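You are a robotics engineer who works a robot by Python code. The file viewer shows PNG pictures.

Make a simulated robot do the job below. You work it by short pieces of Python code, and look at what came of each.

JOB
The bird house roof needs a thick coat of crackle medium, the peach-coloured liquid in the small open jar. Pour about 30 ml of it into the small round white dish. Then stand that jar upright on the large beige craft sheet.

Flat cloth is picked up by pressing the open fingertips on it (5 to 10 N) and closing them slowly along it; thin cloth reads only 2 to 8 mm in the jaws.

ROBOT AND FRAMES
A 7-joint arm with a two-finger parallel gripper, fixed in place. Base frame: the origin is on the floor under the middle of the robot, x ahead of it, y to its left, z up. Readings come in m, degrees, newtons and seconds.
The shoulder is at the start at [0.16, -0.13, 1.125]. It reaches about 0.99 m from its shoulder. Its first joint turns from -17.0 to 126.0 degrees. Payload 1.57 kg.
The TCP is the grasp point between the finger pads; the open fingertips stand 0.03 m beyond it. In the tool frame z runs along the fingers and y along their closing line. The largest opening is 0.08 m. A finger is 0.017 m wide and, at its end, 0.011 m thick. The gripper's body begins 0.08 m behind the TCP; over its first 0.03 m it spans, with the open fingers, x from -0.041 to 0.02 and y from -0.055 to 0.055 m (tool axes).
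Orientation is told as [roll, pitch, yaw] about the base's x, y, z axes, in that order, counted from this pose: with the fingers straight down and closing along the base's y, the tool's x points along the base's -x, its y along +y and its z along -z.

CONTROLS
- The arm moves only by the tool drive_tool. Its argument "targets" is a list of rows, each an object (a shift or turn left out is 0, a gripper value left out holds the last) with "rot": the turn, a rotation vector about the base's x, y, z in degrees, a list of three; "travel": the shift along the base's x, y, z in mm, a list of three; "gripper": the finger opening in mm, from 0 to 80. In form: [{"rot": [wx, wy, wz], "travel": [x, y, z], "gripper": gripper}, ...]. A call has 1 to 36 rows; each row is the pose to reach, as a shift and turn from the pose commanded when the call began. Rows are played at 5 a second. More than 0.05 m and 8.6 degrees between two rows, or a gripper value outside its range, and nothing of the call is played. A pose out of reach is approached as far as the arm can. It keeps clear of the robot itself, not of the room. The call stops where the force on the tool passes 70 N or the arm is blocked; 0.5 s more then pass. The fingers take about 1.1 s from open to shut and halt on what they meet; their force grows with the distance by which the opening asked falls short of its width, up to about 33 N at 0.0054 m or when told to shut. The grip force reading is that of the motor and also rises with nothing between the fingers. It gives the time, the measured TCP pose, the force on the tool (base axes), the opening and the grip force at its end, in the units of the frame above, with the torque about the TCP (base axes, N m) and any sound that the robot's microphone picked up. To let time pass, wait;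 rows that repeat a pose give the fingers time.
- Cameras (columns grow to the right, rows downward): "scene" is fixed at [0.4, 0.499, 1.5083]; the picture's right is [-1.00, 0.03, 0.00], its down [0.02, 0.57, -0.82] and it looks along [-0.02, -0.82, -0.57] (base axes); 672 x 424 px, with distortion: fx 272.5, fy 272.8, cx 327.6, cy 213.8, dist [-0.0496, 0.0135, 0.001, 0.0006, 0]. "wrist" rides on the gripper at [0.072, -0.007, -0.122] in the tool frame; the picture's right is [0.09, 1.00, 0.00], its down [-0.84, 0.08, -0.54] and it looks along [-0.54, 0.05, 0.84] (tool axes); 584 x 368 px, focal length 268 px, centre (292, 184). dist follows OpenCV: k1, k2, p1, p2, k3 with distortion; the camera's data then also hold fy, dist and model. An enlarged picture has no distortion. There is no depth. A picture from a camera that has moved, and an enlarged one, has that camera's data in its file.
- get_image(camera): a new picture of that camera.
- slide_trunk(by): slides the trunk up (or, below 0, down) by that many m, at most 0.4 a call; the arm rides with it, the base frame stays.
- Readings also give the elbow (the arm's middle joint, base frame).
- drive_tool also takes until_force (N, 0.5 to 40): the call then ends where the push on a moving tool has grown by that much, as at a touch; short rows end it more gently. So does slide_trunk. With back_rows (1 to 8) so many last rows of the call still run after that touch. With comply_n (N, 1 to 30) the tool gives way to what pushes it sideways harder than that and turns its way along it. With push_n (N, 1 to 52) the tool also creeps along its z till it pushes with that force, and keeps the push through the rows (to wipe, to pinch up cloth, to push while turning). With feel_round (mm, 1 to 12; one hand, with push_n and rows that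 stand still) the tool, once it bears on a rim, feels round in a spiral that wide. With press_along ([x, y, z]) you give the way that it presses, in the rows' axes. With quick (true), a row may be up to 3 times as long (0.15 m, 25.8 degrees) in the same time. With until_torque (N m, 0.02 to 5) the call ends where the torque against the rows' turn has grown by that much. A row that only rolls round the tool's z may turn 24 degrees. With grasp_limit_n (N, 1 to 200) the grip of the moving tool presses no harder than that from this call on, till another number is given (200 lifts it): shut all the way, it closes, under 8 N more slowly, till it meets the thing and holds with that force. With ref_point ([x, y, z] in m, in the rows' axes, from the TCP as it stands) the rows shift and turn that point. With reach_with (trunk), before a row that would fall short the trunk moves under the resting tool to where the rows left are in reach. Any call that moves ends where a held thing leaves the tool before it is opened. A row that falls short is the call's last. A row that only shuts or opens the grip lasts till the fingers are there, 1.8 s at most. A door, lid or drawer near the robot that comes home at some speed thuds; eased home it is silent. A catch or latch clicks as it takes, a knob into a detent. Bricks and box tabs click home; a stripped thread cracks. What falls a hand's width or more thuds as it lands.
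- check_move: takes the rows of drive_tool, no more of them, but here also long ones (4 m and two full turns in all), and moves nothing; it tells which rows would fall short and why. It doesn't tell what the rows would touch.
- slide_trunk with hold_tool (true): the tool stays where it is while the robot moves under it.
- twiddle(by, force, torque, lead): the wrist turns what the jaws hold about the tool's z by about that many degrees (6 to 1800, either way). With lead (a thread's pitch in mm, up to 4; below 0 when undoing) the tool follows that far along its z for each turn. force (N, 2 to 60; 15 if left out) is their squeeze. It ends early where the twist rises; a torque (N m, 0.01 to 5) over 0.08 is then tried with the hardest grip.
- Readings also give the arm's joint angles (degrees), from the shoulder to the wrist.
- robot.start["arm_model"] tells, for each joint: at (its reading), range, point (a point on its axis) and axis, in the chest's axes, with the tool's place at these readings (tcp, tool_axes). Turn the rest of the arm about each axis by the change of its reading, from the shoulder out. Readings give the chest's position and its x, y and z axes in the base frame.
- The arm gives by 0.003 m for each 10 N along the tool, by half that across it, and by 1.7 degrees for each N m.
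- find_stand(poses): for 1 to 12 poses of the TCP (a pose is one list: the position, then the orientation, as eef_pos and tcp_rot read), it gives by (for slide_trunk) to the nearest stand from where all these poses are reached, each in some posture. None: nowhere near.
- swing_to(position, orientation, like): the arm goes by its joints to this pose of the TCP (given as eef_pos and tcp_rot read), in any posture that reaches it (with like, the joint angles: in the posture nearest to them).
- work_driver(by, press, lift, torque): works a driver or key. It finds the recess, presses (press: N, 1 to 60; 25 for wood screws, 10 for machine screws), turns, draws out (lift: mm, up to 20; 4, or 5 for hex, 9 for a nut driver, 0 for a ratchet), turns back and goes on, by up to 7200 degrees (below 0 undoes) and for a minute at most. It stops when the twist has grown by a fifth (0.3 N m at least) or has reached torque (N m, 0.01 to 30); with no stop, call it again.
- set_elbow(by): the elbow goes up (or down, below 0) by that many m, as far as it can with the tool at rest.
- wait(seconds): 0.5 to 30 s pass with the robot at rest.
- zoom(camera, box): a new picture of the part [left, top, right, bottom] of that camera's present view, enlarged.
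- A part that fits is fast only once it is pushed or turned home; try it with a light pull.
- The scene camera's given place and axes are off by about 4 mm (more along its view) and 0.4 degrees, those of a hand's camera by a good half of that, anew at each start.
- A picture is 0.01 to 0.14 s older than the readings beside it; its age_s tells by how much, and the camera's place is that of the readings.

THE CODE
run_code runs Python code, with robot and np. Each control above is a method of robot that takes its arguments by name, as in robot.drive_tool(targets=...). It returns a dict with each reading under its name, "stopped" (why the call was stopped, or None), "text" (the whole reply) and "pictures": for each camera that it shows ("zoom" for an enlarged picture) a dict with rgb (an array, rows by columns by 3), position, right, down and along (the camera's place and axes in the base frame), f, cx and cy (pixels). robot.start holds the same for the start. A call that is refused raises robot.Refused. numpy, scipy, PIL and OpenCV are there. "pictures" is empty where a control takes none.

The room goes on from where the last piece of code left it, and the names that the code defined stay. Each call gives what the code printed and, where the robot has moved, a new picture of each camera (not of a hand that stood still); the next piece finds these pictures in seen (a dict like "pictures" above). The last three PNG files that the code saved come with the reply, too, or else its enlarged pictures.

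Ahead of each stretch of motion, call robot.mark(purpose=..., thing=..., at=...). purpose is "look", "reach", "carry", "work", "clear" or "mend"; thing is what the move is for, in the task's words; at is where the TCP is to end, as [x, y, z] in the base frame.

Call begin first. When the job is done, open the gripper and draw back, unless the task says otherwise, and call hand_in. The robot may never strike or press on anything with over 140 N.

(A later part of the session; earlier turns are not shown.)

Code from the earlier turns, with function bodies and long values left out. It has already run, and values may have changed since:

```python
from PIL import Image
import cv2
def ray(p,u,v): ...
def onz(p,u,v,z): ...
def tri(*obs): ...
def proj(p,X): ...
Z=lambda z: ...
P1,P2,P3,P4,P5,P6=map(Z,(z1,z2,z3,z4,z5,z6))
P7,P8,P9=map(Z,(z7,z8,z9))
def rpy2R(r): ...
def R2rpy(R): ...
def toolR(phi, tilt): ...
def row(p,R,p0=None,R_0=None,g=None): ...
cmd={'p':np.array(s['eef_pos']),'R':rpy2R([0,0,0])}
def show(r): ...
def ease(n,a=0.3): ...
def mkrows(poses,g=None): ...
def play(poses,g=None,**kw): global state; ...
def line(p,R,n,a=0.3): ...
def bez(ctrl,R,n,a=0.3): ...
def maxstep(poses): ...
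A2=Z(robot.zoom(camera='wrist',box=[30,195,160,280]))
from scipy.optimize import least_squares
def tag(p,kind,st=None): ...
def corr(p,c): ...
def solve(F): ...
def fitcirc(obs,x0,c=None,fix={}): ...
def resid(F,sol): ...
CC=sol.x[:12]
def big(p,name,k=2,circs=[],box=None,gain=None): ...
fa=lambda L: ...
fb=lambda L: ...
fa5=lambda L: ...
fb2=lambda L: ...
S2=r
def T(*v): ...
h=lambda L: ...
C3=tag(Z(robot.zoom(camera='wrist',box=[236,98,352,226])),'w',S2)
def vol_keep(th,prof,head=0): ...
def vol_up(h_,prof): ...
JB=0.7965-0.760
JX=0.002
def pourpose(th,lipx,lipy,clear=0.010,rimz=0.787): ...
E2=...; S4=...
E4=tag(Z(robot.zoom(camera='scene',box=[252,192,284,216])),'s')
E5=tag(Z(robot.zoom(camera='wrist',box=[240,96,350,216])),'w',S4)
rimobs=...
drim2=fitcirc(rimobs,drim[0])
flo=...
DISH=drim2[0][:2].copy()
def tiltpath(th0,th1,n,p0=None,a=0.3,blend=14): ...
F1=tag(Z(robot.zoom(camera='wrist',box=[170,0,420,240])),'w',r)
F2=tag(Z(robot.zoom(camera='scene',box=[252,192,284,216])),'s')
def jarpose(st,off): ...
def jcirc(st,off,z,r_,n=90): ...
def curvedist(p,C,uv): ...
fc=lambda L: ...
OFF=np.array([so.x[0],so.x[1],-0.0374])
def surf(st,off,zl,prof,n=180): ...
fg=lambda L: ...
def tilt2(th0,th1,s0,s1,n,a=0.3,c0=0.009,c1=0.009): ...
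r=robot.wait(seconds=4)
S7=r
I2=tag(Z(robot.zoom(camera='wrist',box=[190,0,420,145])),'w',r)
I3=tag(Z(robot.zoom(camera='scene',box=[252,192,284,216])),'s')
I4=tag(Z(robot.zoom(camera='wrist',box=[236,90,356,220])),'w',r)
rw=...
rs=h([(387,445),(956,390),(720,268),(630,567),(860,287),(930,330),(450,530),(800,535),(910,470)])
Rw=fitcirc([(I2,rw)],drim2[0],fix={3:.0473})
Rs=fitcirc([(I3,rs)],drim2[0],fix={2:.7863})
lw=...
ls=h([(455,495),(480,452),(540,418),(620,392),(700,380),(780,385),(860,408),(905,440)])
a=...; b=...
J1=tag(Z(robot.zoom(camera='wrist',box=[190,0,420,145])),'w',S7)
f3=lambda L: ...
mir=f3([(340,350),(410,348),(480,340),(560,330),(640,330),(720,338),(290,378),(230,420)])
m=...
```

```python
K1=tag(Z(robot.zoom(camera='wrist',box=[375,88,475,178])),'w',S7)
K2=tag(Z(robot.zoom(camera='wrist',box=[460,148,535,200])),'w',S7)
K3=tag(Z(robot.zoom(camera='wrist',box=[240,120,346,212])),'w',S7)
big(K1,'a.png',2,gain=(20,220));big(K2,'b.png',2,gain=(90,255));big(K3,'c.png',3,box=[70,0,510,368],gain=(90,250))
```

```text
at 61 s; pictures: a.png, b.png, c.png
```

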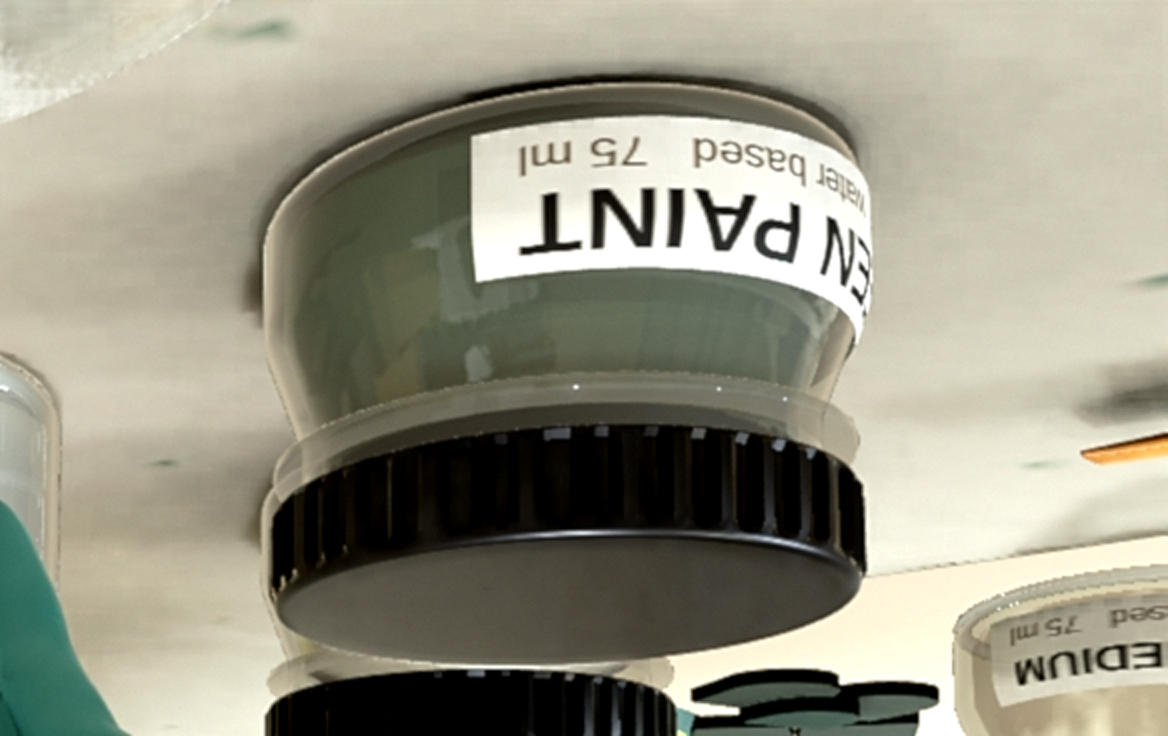

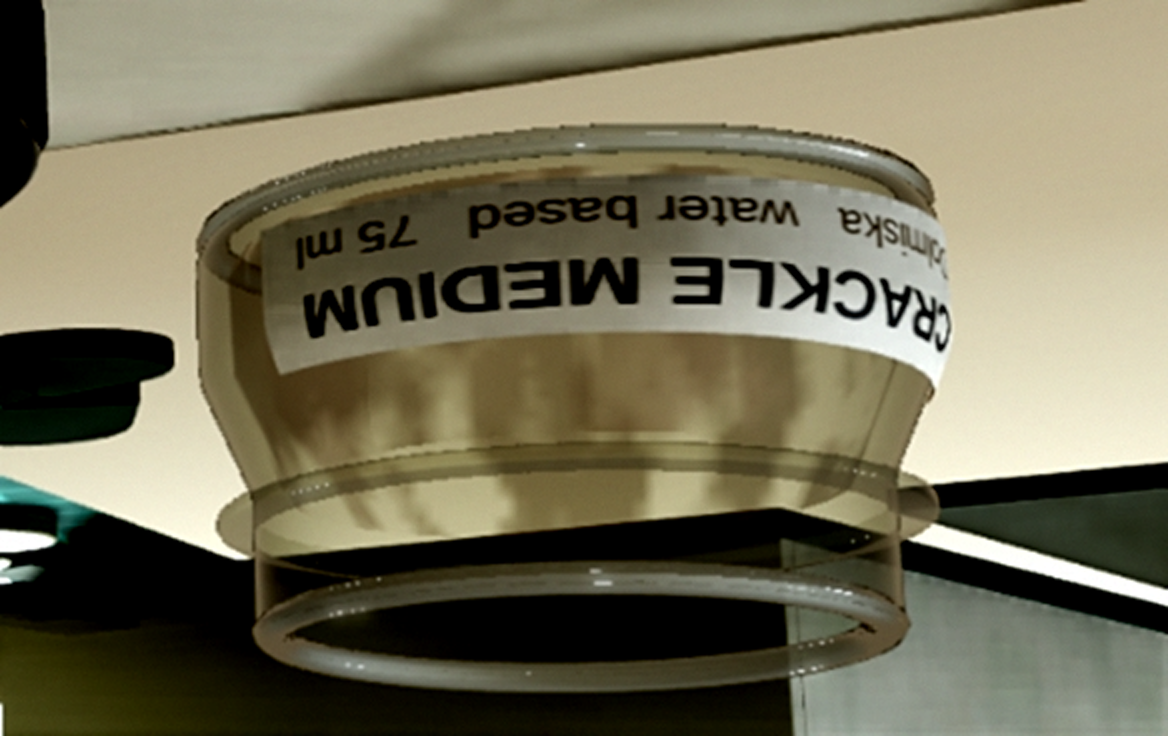

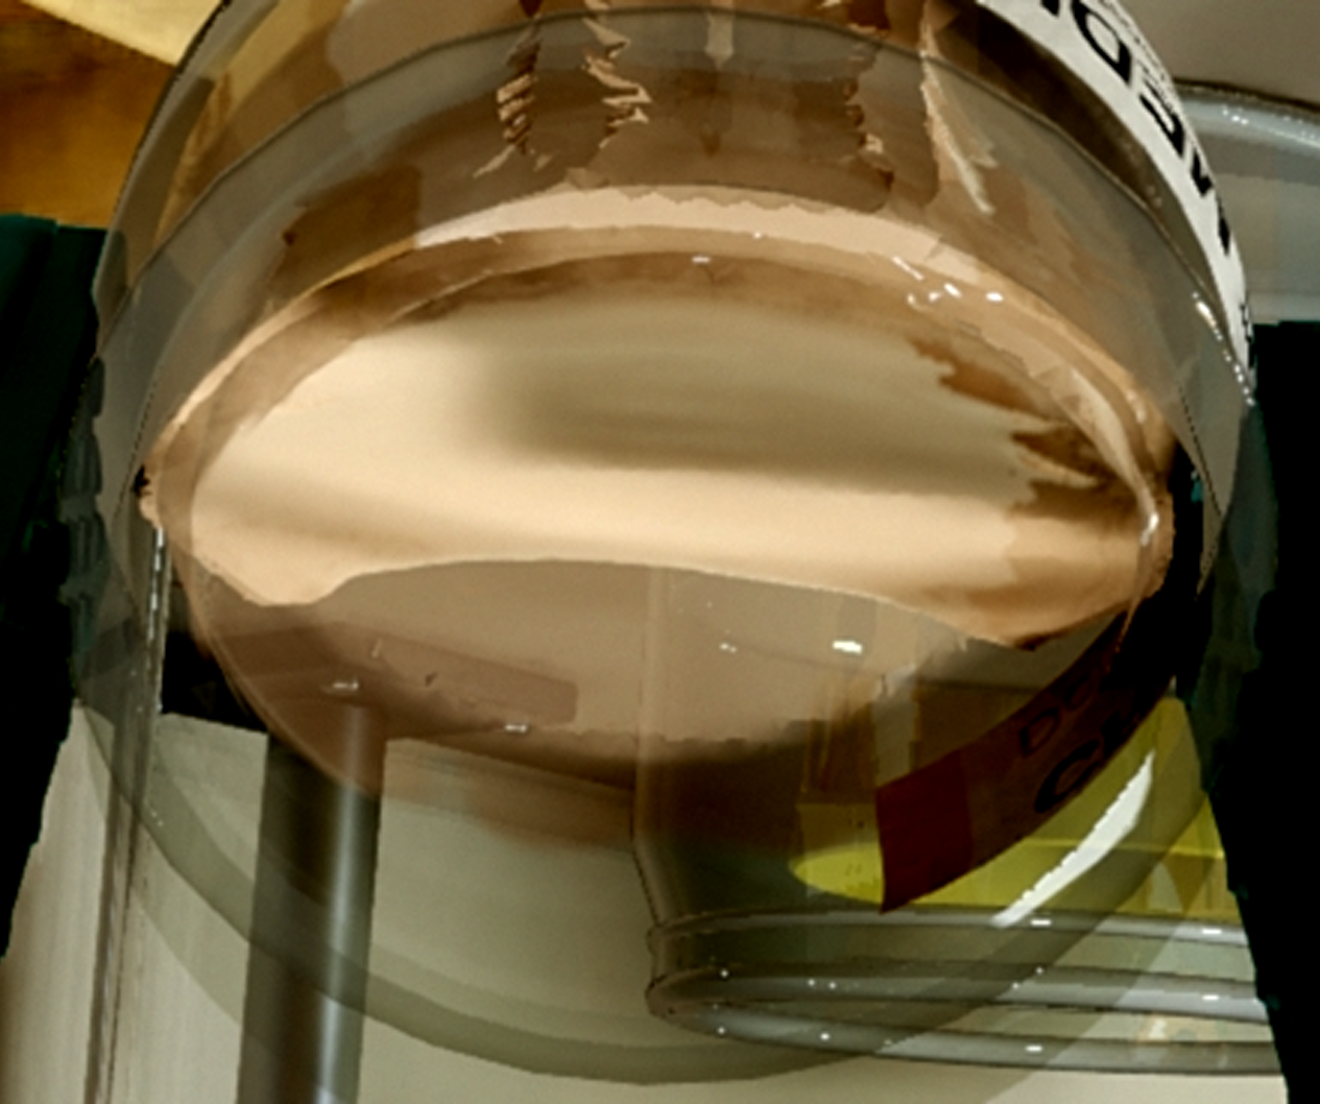

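```python
fc6=lambda L:[(140+x/4-.375,100+y/4-.375) for x,y in L]
tw=fitcirc([(K2,h([(253,635),(907,628),(580,692),(580,563),(350,675),(800,675),(380,580),(780,575)])),(P6,fc6([(87,300),(320,423),(430,68),(200,130),(180,395),(520,378)])),(P8,[(197,125),(303,157),(232,97),(268,187)])],[.88,-.37,.80,.025]);print('twin rim',tw)
def rz(p,u,v,c):
    o,d=ray(corr(p,CC),u,v);t=((c[:2]-o[:2])@d[:2])/(d[:2]@d[:2]);X=o+t*d
    return round(float(np.linalg.norm(X[:2]-c[:2])*1000),1),round(float((X[2]-c[2])*1000),1)
# centre the axis between the two silhouettes
c=tw[0][:3].copy()
L=h([(203,230),(196,260),(199,370),(225,430),(250,490),(217,525),(255,570),(253,635),(290,635),(232,260),(235,370),(283,490)])
Rr=h([(933,195),(945,230),(952,340),(925,410),(902,470),(940,512),(903,570),(907,628),(870,628),(895,365),(862,470)])
print([rz(K2,*q,c) for q in L]);print([rz(K2,*q,c) for q in Rr])
o,Rj=jarpose(S7,OFF);lipz=jcirc(S7,OFF,.042,.023)[:,2].min()
for dz in (-.001,0,0.001,0.002,0.003):
    out=[]
    for u,v in fg([(560,560),(700,568),(850,595),(1030,648),(1130,600),(350,578),(285,605),(200,560)]):
        X=Rj.T@(onz(corr(K3,CC),u,v,lipz+dz)-o)*1000
        out.append((round(float(np.hypot(X[0],X[1])),1),round(float(X[2]),1),int(np.degrees(np.arctan2(X[1],X[0])))))
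    print(dz,out)
```

```text
twin rim (array([ 0.8895, -0.3724,  0.8044,  0.0263]), 6.57)
[(28.9, -41.4), (29.6, -38.3), (29.7, -26.9), (27.7, -20.6), (25.8, -14.4), (28.7, -10.9), (25.7, -6.3), (26.1, 0.3), (23.1, 0.3), (26.5, -38.1), (26.7, -26.7), (23.1, -14.3)]
[(27.8, -39.6), (28.5, -36.2), (28.4, -25.8), (26.1, -19.4), (24.2, -13.9), (26.7, -9.8), (23.8, -4.5), (23.8, 0.9), (21.2, 0.8), (24.3, -23.8), (21.4, -14.1)]
-0.001 [(17.2, -4.7, -8), (17.4, -4.1, 18), (24.1, -7.1, 37), (38.1, -15.4, 45), (34.5, -3.7, 61), (27.5, -11.7, -32), (35.2, -18.9, -33), (32.4, -10.4, -47)]
0 [(15.0, -0.7, -9), (15.2, -0.1, 20), (22.1, -3.0, 39), (35.9, -11.2, 47), (32.7, 0.3, 64), (25.5, -7.6, -35), (33.0, -14.6, -35), (30.5, -6.3, -49)]
0.001 [(12.9, 3.2, -12), (13.1, 3.8, 22), (20.1, 1.0, 42), (33.7, -6.9, 49), (31.0, 4.2, 67), (23.5, -3.5, -37), (30.8, -10.3, -37), (28.7, -2.2, -52)]
0.002 [(10.8, 7.2, -14), (11.0, 7.8, 25), (18.1, 5.0, 46), (31.5, -2.7, 52), (29.4, 8.2, 70), (21.5, 0.7, -41), (28.7, -6.0, -39), (27.0, 1.9, -56)]
0.003 [(8.7, 11.2, -19), (9.0, 11.7, 29), (16.3, 9.0, 51), (29.5, 1.5, 55), (27.9, 12.1, 74), (19.7, 4.8, -45), (26.6, -1.6, -42), (25.5, 6.0, -59)]
at 61 s; pictures: none, as the robot has not moved
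```

```python
profD=[(2.8,24.8),(4,25.8),(15.5,25.8),(28,21.9),(42,21.9)]
profE=[(2.8,25.3),(4,26.4),(15.5,26.4),(28,22.5),(42,22.5)]
for nm,pr in (('D',profD),('E',profE)):
  for hd in (0,1,2):
    V0=vol_up(35.7,pr);print(nm,hd,'V0',round(V0,1),'brim',round(vol_keep(0,pr),1),[(th,round(float(V0-vol_keep(th,pr,hd)),1)) for th in (36.2,48.5,50,51,52,53)])
# first level, from the close wrist pictures
def fitlevel(p,st,flp,lp,rp=None):
    so=least_squares(lambda x:curvedist(p,jcirc(st,np.array([x[0],x[1],-0.0374]),0.0315,x[2],1440),flp),[0,0,.0277],x_scale=1e-3)
    off=np.array([so.x[0],so.x[1],-0.0374])
    s2=least_squares(lambda x:curvedist(p,jcirc(st,off,x[0],x[1],1440),lp),[.036,.022],x_scale=1e-3)
    print('flange',so.x,'level,r',s2.x,np.round(s2.fun,1))
    if rp:
        s3=least_squares(lambda x:curvedist(p,jcirc(st,off,x[0],x[1],1440),rp),[.042,.0245],x_scale=1e-3);print('rim',s3.x,np.round(s3.fun,1))
fitlevel(C3,S2,fc([(97,600),(973,580),(530,203),(300,268),(780,268),(520,973),(250,880),(800,880)]),fc([(167,640),(903,640),(540,333),(530,955),(280,410),(780,400),(260,850),(790,865)]),fc([(530,1047),(300,980),(200,895),(760,985)]))
fitlevel(E5,S4,fc([(62,640),(995,640),(540,228),(300,290),(800,305)]),fc([(135,680),(920,690),(540,363),(530,1012),(300,420),(780,437),(250,925),(780,930)]))
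```

```text
D 0 V0 60.5 brim 69.9 [(36.2, 16.8), (48.5, 31.7), (50, 33.3), (51, 34.4), (52, 35.4), (53, 36.4)]
D 1 V0 60.5 brim 69.9 [(36.2, 14.6), (48.5, 29.5), (50, 31.2), (51, 32.3), (52, 33.3), (53, 34.4)]
D 2 V0 60.5 brim 69.9 [(36.2, 12.5), (48.5, 27.3), (50, 29.0), (51, 30.1), (52, 31.2), (53, 32.3)]
E 0 V0 63.5 brim 73.5 [(36.2, 18.6), (48.5, 34.2), (50, 35.8), (51, 36.9), (52, 38.0), (53, 39.0)]
E 1 V0 63.5 brim 73.5 [(36.2, 16.3), (48.5, 32.0), (50, 33.7), (51, 34.8), (52, 35.9), (53, 36.9)]
E 2 V0 63.5 brim 73.5 [(36.2, 14.1), (48.5, 29.7), (50, 31.5), (51, 32.6), (52, 33.7), (53, 34.8)]
flange [ 0.0006 -0.0014  0.0276] level,r [0.0368 0.0224] [ 0.6  0.7 -2.9 -0.7  1.3  1.2 -0.3 -0.3]
rim [0.0446 0.0235] [ 0.6 -0.5  0.3 -0.4]
flange [-0.0007 -0.0005  0.0276] level,r [0.0356 0.0223] [ 3.8  1.8 -2.8 -2.9  0.8 -1.1  2.  -2.5]
at 61 s; pictures: none, as the robot has not moved
```

```python
p0=cmd['p'].copy();p1=np.array([0.683,DISH[1],0.842])
path=[]
for u in ease(16,0.35):
    th=48+(3-48)*u
    path.append((p0+(p1-p0)*u,toolR(180,th)))
print(min(min((p+R@np.array([JX+0.028,0,JB]))[2] for p,R in path),9))
robot.mark(purpose='work',thing='end the pour: jar of crackle medium upright over the dish',at=p1.tolist())
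r=play(path)
r=robot.wait(seconds=3);S8=r;show(r)
L1=tag(Z(robot.zoom(camera='wrist',box=[214,30,376,156])),'w',r)
L2=tag(Z(robot.zoom(camera='scene',box=[252,192,284,216])),'s')
L3=tag(Z(robot.zoom(camera='wrist',box=[236,90,356,220])),'w',r)
big(L1,'a.png',2);big(L2,'b.png',2);big(L3,'c.png',3,box=[110,0,480,368])
```

```text
0.795325339673274
{'stopped': None, 'time': 64.1, 'eef_pos': [0.6835, -0.6603, 0.8433], 'tcp_rot': [-0.1, -3.0, 0.1], 'contact_force': [0.1, 0.2, -0.8], 'wrist_torque': [0.01, 0.03, 0.03], 'opening': 0.054, 'grasp_force': 18.6, 'joint angles': [46.1, 74.9, 0.0, 41.3, 2.5, 61.6, -47.3]}
{"joints allow a turn about the tool's z of": [230.0, -140.0]}
{'stopped': None, 'time': 67.2, 'eef_pos': [0.6834, -0.6605, 0.8432], 'tcp_rot': [-0.1, -3.0, 0.1], 'contact_force': [0.2, -0.4, 0.4], 'wrist_torque': [-0.03, -0.02, -0.02], 'opening': 0.054, 'grasp_force': 18.1, 'joint angles': [46.1, 74.9, 0.0, 41.4, 2.5, 61.5, -47.3]}
{'mean force': [0.1, -0.03, -0.59]}
at 67 s; pictures: scene, wrist, a.png, b.png, c.png
```

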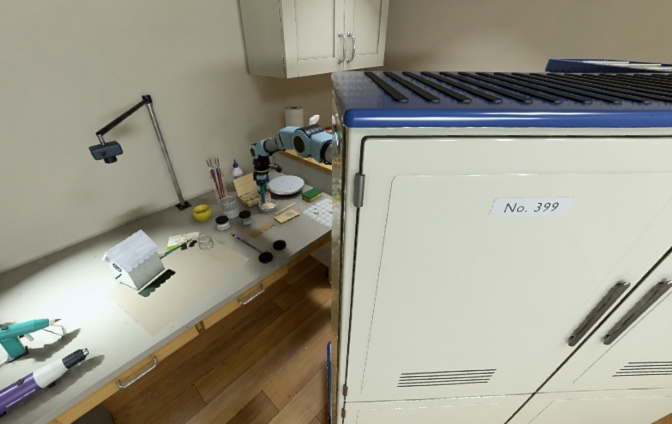

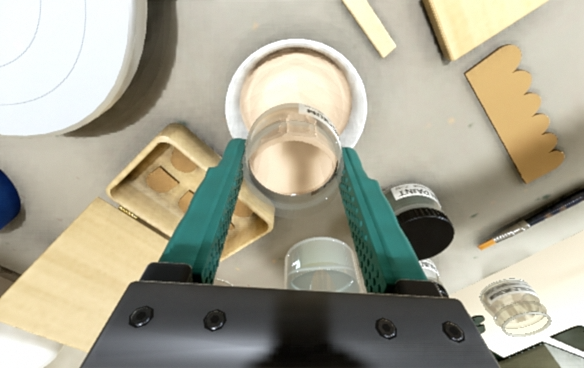

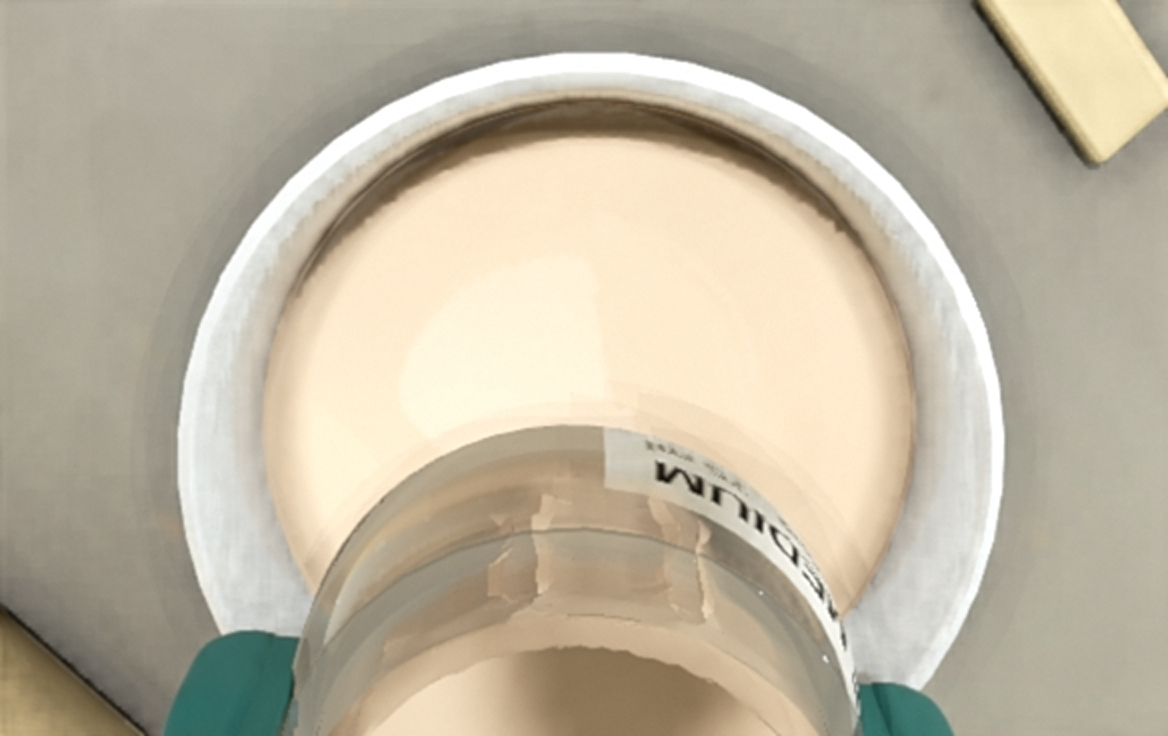

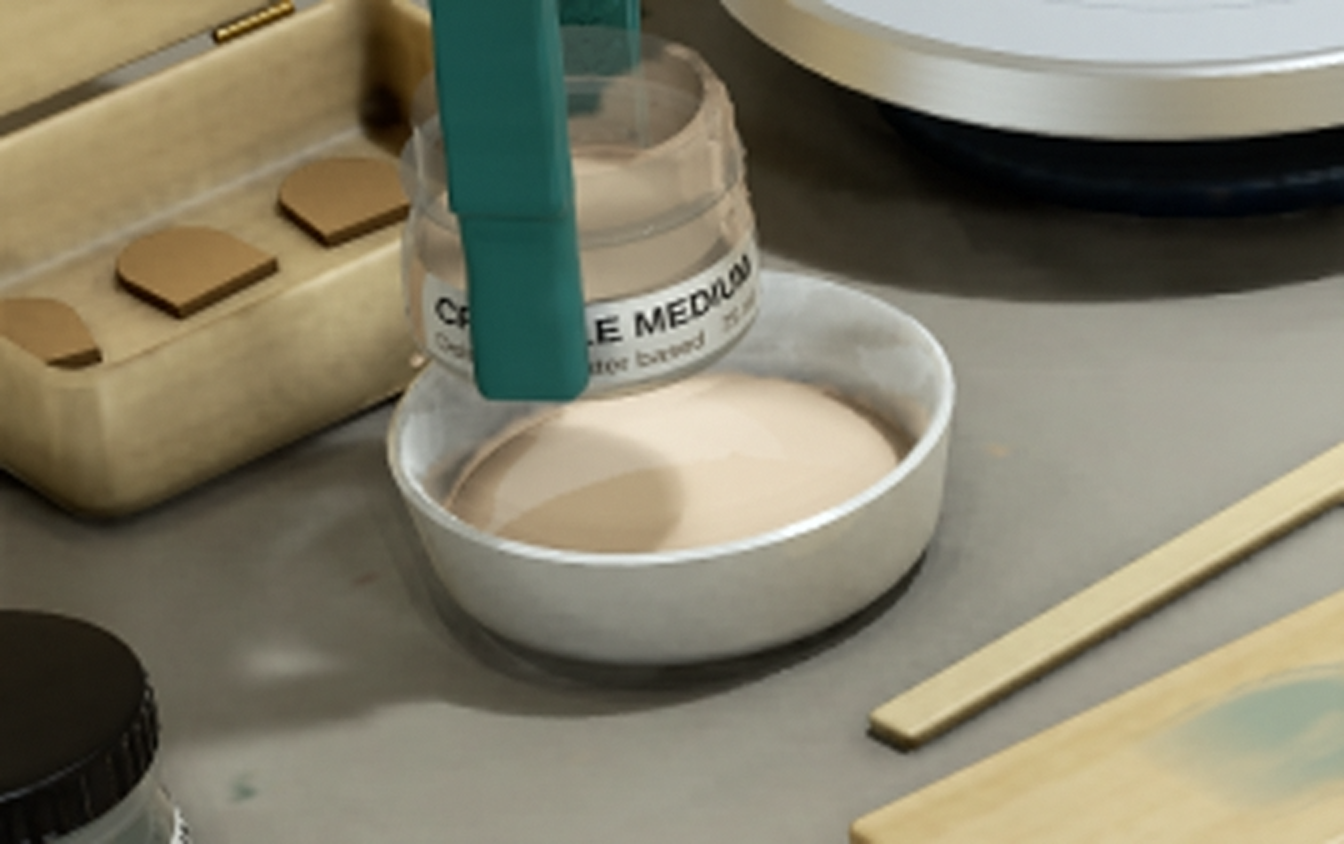

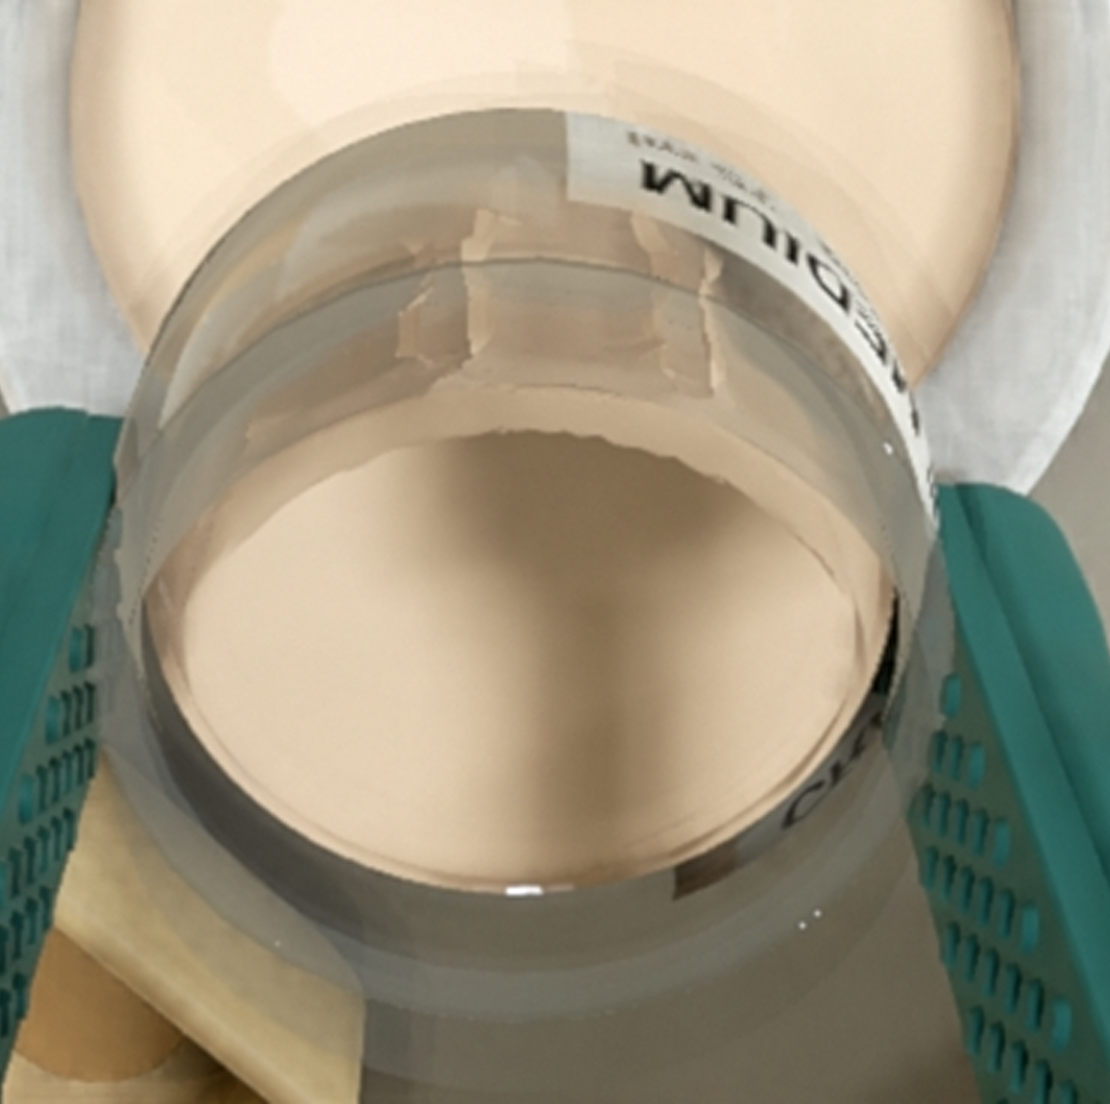

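```python
lp=fc([(152,630),(200,740),(300,835),(420,882),(520,892),(650,880),(780,812),(858,720),(888,630)])
o,Rj=jarpose(S8,OFF)
def lvl(x):
    t=np.linspace(0,2*np.pi,1440);cc=o+Rj@np.array([0,0,x[0]])
    return curvedist(L3,np.c_[cc[0]+x[1]*np.cos(t),cc[1]+x[1]*np.sin(t),np.full_like(t,cc[2])],lp)
s2=least_squares(lvl,[.018,.025],x_scale=1e-3);print(s2.x,np.round(s2.fun,1))
for r_ in(.0245,.0255,.026):
    s3=least_squares(lambda x:lvl([x[0],r_]),[.018],x_scale=1e-3);print(r_,s3.x,np.round(s3.fun,1))
for pr in (profD,profE): print([ (hh,round(vol_up(36,pr)-vol_up(hh,pr),1)) for hh in (16,17,18,19,20,21)])
lw2=h([(263,430),(915,430),(595,98),(290,300),(890,290),(400,160),(790,165),(290,560),(890,555)]);rw2=h([(178,450),(1004,450),(595,52),(280,185),(900,185),(210,620),(965,625)])
Rw2=fitcirc([(L1,rw2)],drim2[0],fix={3:.0473});a=fitcirc([(L1,lw2)],[*Rw2[0][:2],.77,.04],fix={0:Rw2[0][0],1:Rw2[0][1]});print(Rw2,a)
M1=tag(Z(robot.zoom(camera='scene',box=[95,215,275,340])),'s')
print(M1['f'],M1['cx'],M1['cy'])
```

```text
[0.0228 0.0252] [-1.7 -1.3 -0.6 -1.2 -1.6  1.4  2.2  2.1  0.7]
0.0245 [0.024] [ 0.1 -0.7 -0.9 -1.9 -2.4  0.8  2.1  2.9  2.5]
0.0255 [0.0222] [-2.7 -1.6 -0.5 -0.8 -1.1  1.8  2.3  1.7 -0.2]
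0.026 [0.0213] [-4.  -2.  -0.2 -0.3 -0.5  2.3  2.4  1.2 -1.5]
[(16, np.float64(33.4)), (17, np.float64(31.4)), (18, np.float64(29.4)), (19, np.float64(27.4)), (20, np.float64(25.5)), (21, np.float64(23.7))]
[(16, np.float64(35.2)), (17, np.float64(33.0)), (18, np.float64(30.9)), (19, np.float64(28.9)), (20, np.float64(26.9)), (21, np.float64(25.0))]
(array([ 0.6748, -0.6607,  0.7881,  0.0473]), 0.82) (array([ 0.6748, -0.6607,  0.7709,  0.0405]), 1.09)
888.6 815.7 -3.5
at 67 s; pictures: 092_zoom.png
```

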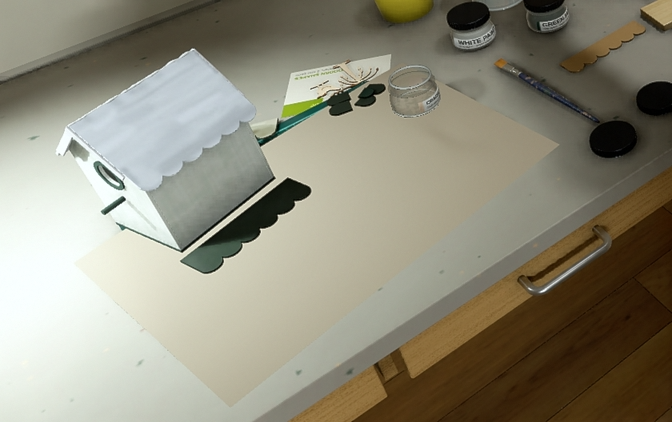

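```python
N1=tag(Z(robot.zoom(camera='scene',box=[252,192,284,216])),'s')
N2=tag(Z(robot.zoom(camera='wrist',box=[236,90,356,220])),'w',S8)
def rect(p,cen,z,half=0.05,k=8000):
    n=int(2*half*k);g=(np.arange(n)-n/2)/k
    X,Y=np.meshgrid(cen[0]-g,cen[1]+g)
    U=proj(corr(p,CC),np.c_[X.ravel(),Y.ravel(),np.full(X.size,z)]).reshape(n,n,2).astype(np.float32)
    return cv2.remap(p['rgb'],U[...,0],U[...,1],cv2.INTER_CUBIC)
def st_(im,a,b): return np.clip((im.astype(float)-a)*255/(b-a),0,255).astype(np.uint8)
def grid(im,step=80):
    im=im.copy()
    for i in range(0,im.shape[0],step):
        for j in range(0,im.shape[1],step): cv2.circle(im,(j,i),2,(255,0,0),-1)
    return im
cen=Rs[0][:2]
Image.fromarray(np.hstack([grid(st_(rect(E4,cen,.7643),110,220)),grid(st_(rect(N1,cen,.7643),120,250))])).save('a.png')
Image.fromarray(np.hstack([grid(st_(rect(E2,cen,.7643),110,220)),grid(st_(rect(P5,cen,.7643),110,220))])).save('b.png')
big(N1,'c.png',5,box=[180,0,400,210],gain=(70,230))
```

```text
at 67 s; pictures: a.png, b.png, c.png
```

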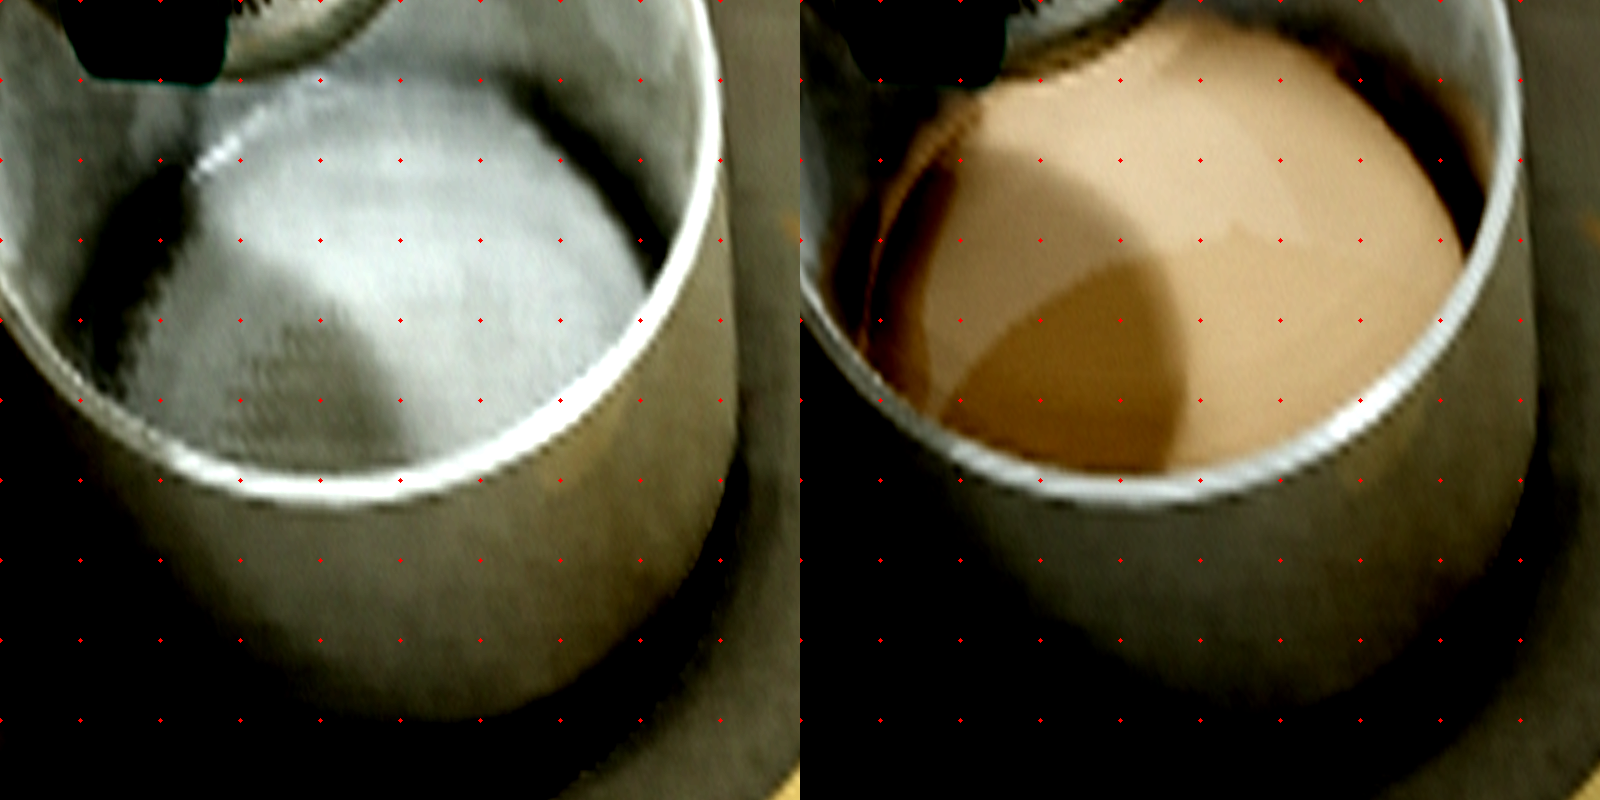

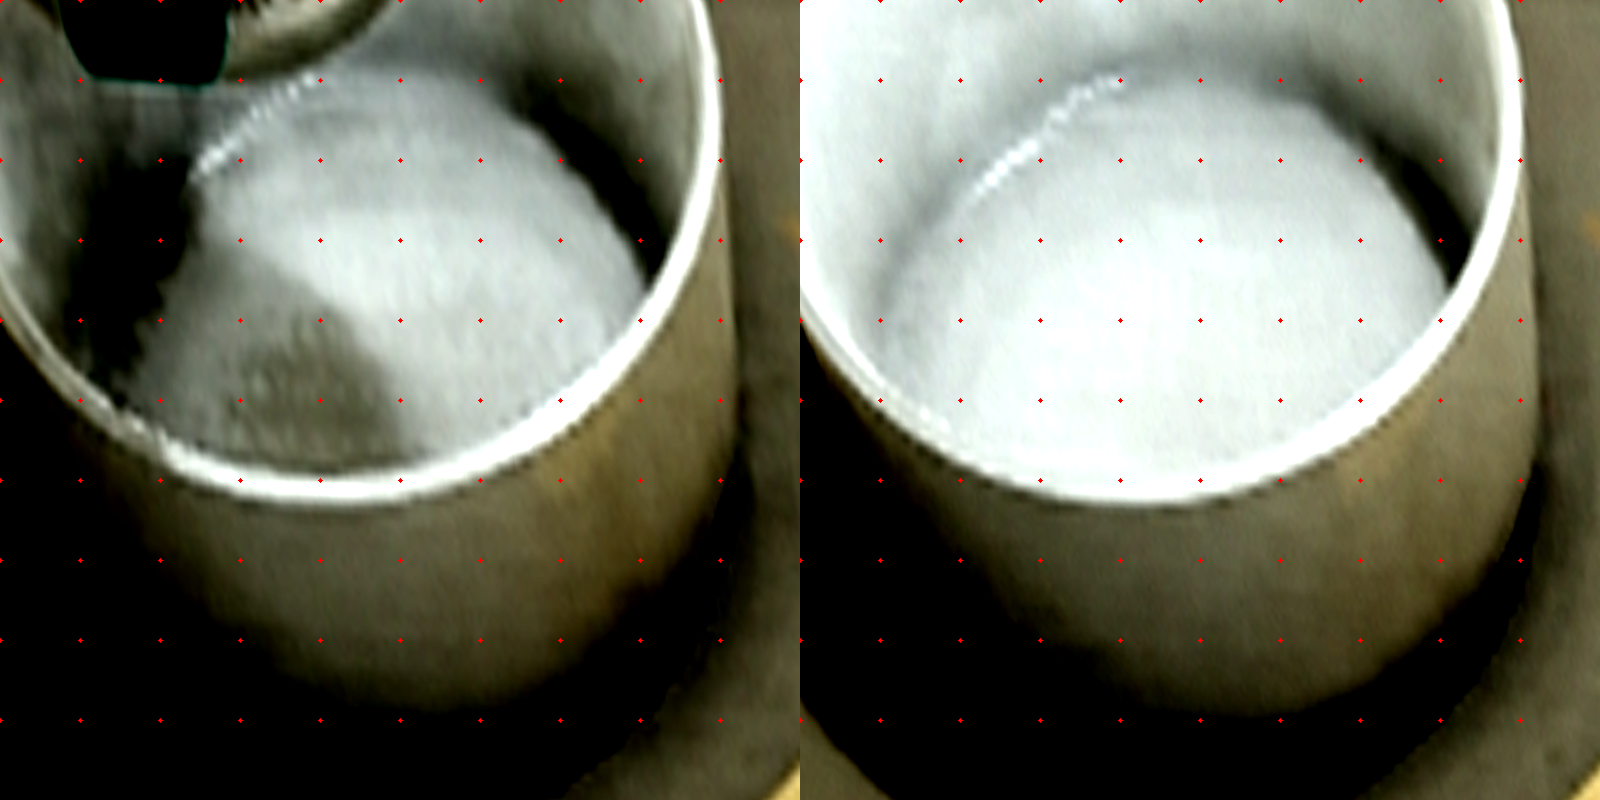

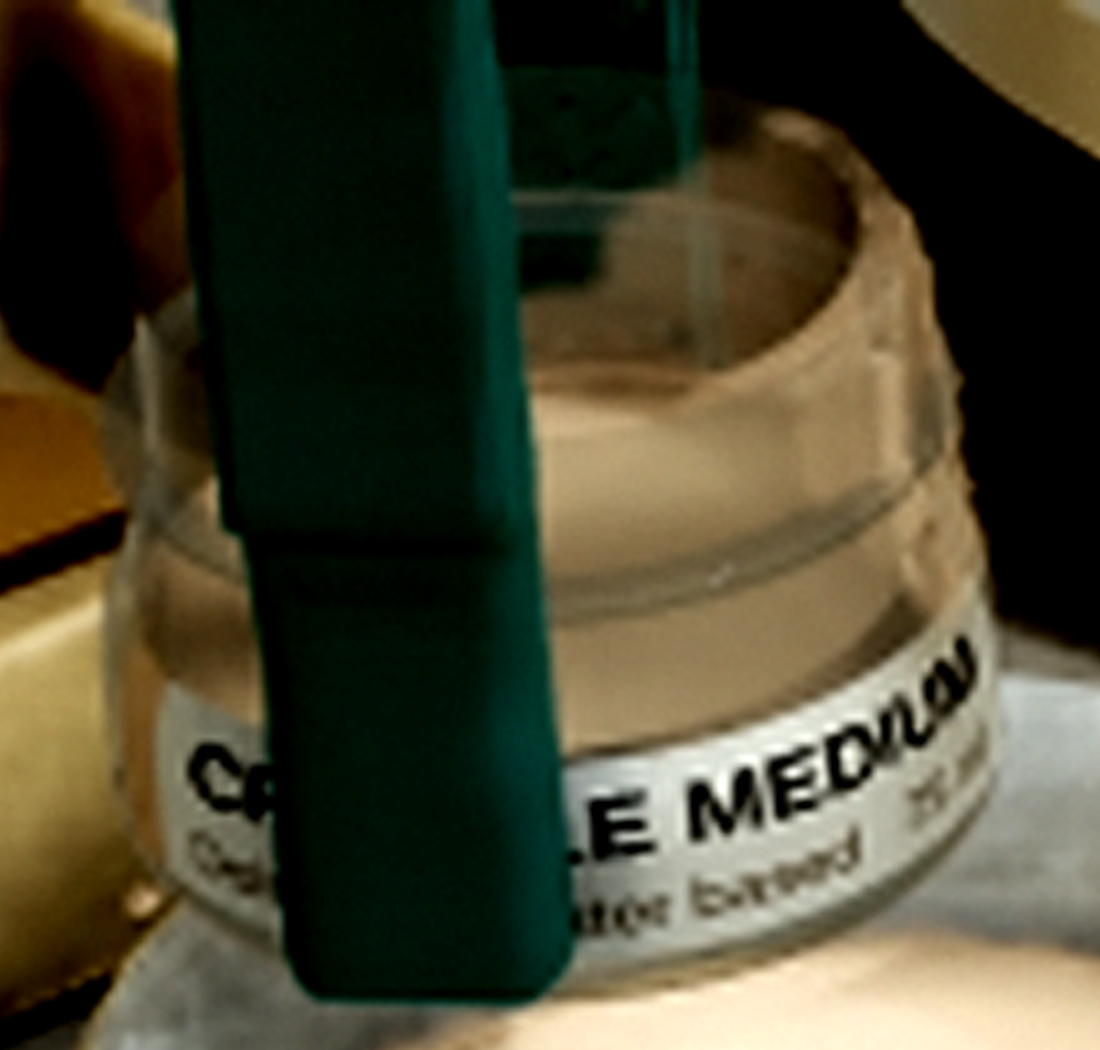

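```python
def rectj(p,st,off,z,half=0.03,k=10000):
    o,Rj=jarpose(st,off);c=o+Rj@np.array([0,0,z]);return rect(p,c[:2],c[2],half,k)
# jar offset as the scene camera sees it (flange fit), to take out the calibration gap
f5=lambda L:[(180+x/5-.4,y/5-.4) for x,y in L]
sp=f5([(102,420),(150,530),(230,590),(600,622),(750,588),(880,520),(950,445)])
so=least_squares(lambda x:curvedist(N1,jcirc(S8,np.array([x[0],OFF[1],x[1]]),0.0315,.0276,1440),sp),[0,-.0374],x_scale=1e-3);print(so.x,np.round(so.fun,1))
OFFs=np.array([so.x[0],OFF[1],so.x[1]])
so=least_squares(lambda x:curvedist(N2,jcirc(S8,np.array([x[0],x[1],-0.0374]),0.0315,.0276,1440),fc([(92,640),(955,660),(540,259),(300,320),(780,333),(530,1022),(200,890),(800,935)])),[0,0],x_scale=1e-3);OFFw=np.array([*so.x,-.0374]);print(OFFw,np.round(so.fun,1))
top=np.hstack([grid(st_(rectj(N2,S8,OFFw,.019),110,230),100),grid(st_(rectj(N1,S8,OFFs,.019),90,210),100)])
bot_=np.hstack([grid(st_(rectj(E5,S4,OFFw,.035),110,250),100),grid(st_(rectj(E4,S4,OFFs,.035),90,210),100)])
Image.fromarray(np.vstack([top,bot_])).save('a.png')
big(N2,'b.png',5,box=[150,180,420,330],gain=(90,230))
big(C3,'c.png',5,box=[150,200,430,350],gain=(90,250))
for nm,q in (('contact far',(600,360)),('band low',(600,400))):
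    print(nm,[ (zz,round(float(np.linalg.norm((jarpose(S8,OFFs)[1].T@(onz(corr(N1,CC),*f5([q])[0],(jarpose(S8,OFFs)[0]+jarpose(S8,OFFs)[1]@[0,0,zz/1000])[2])-jarpose(S8,OFFs)[0]))[:2])*1000),1)) for zz in (17,19,21,23,25)])
```

```text
[-0.0001 -0.0408] [ 0.3 -0.6  1.1 -0.4 -0.2 -0.3  0.8]
[ 0.0009 -0.0009 -0.0374] [ 0.6 -0.4  1.2 -0.2  0.2  1.1 -0.2  1.2]
contact far [(17, 32.2), (19, 28.7), (21, 25.2), (23, 21.8), (25, 18.3)]
band low [(17, 26.7), (19, 23.3), (21, 19.9), (23, 16.4), (25, 13.1)]
at 67 s; pictures: a.png, b.png, c.png
```

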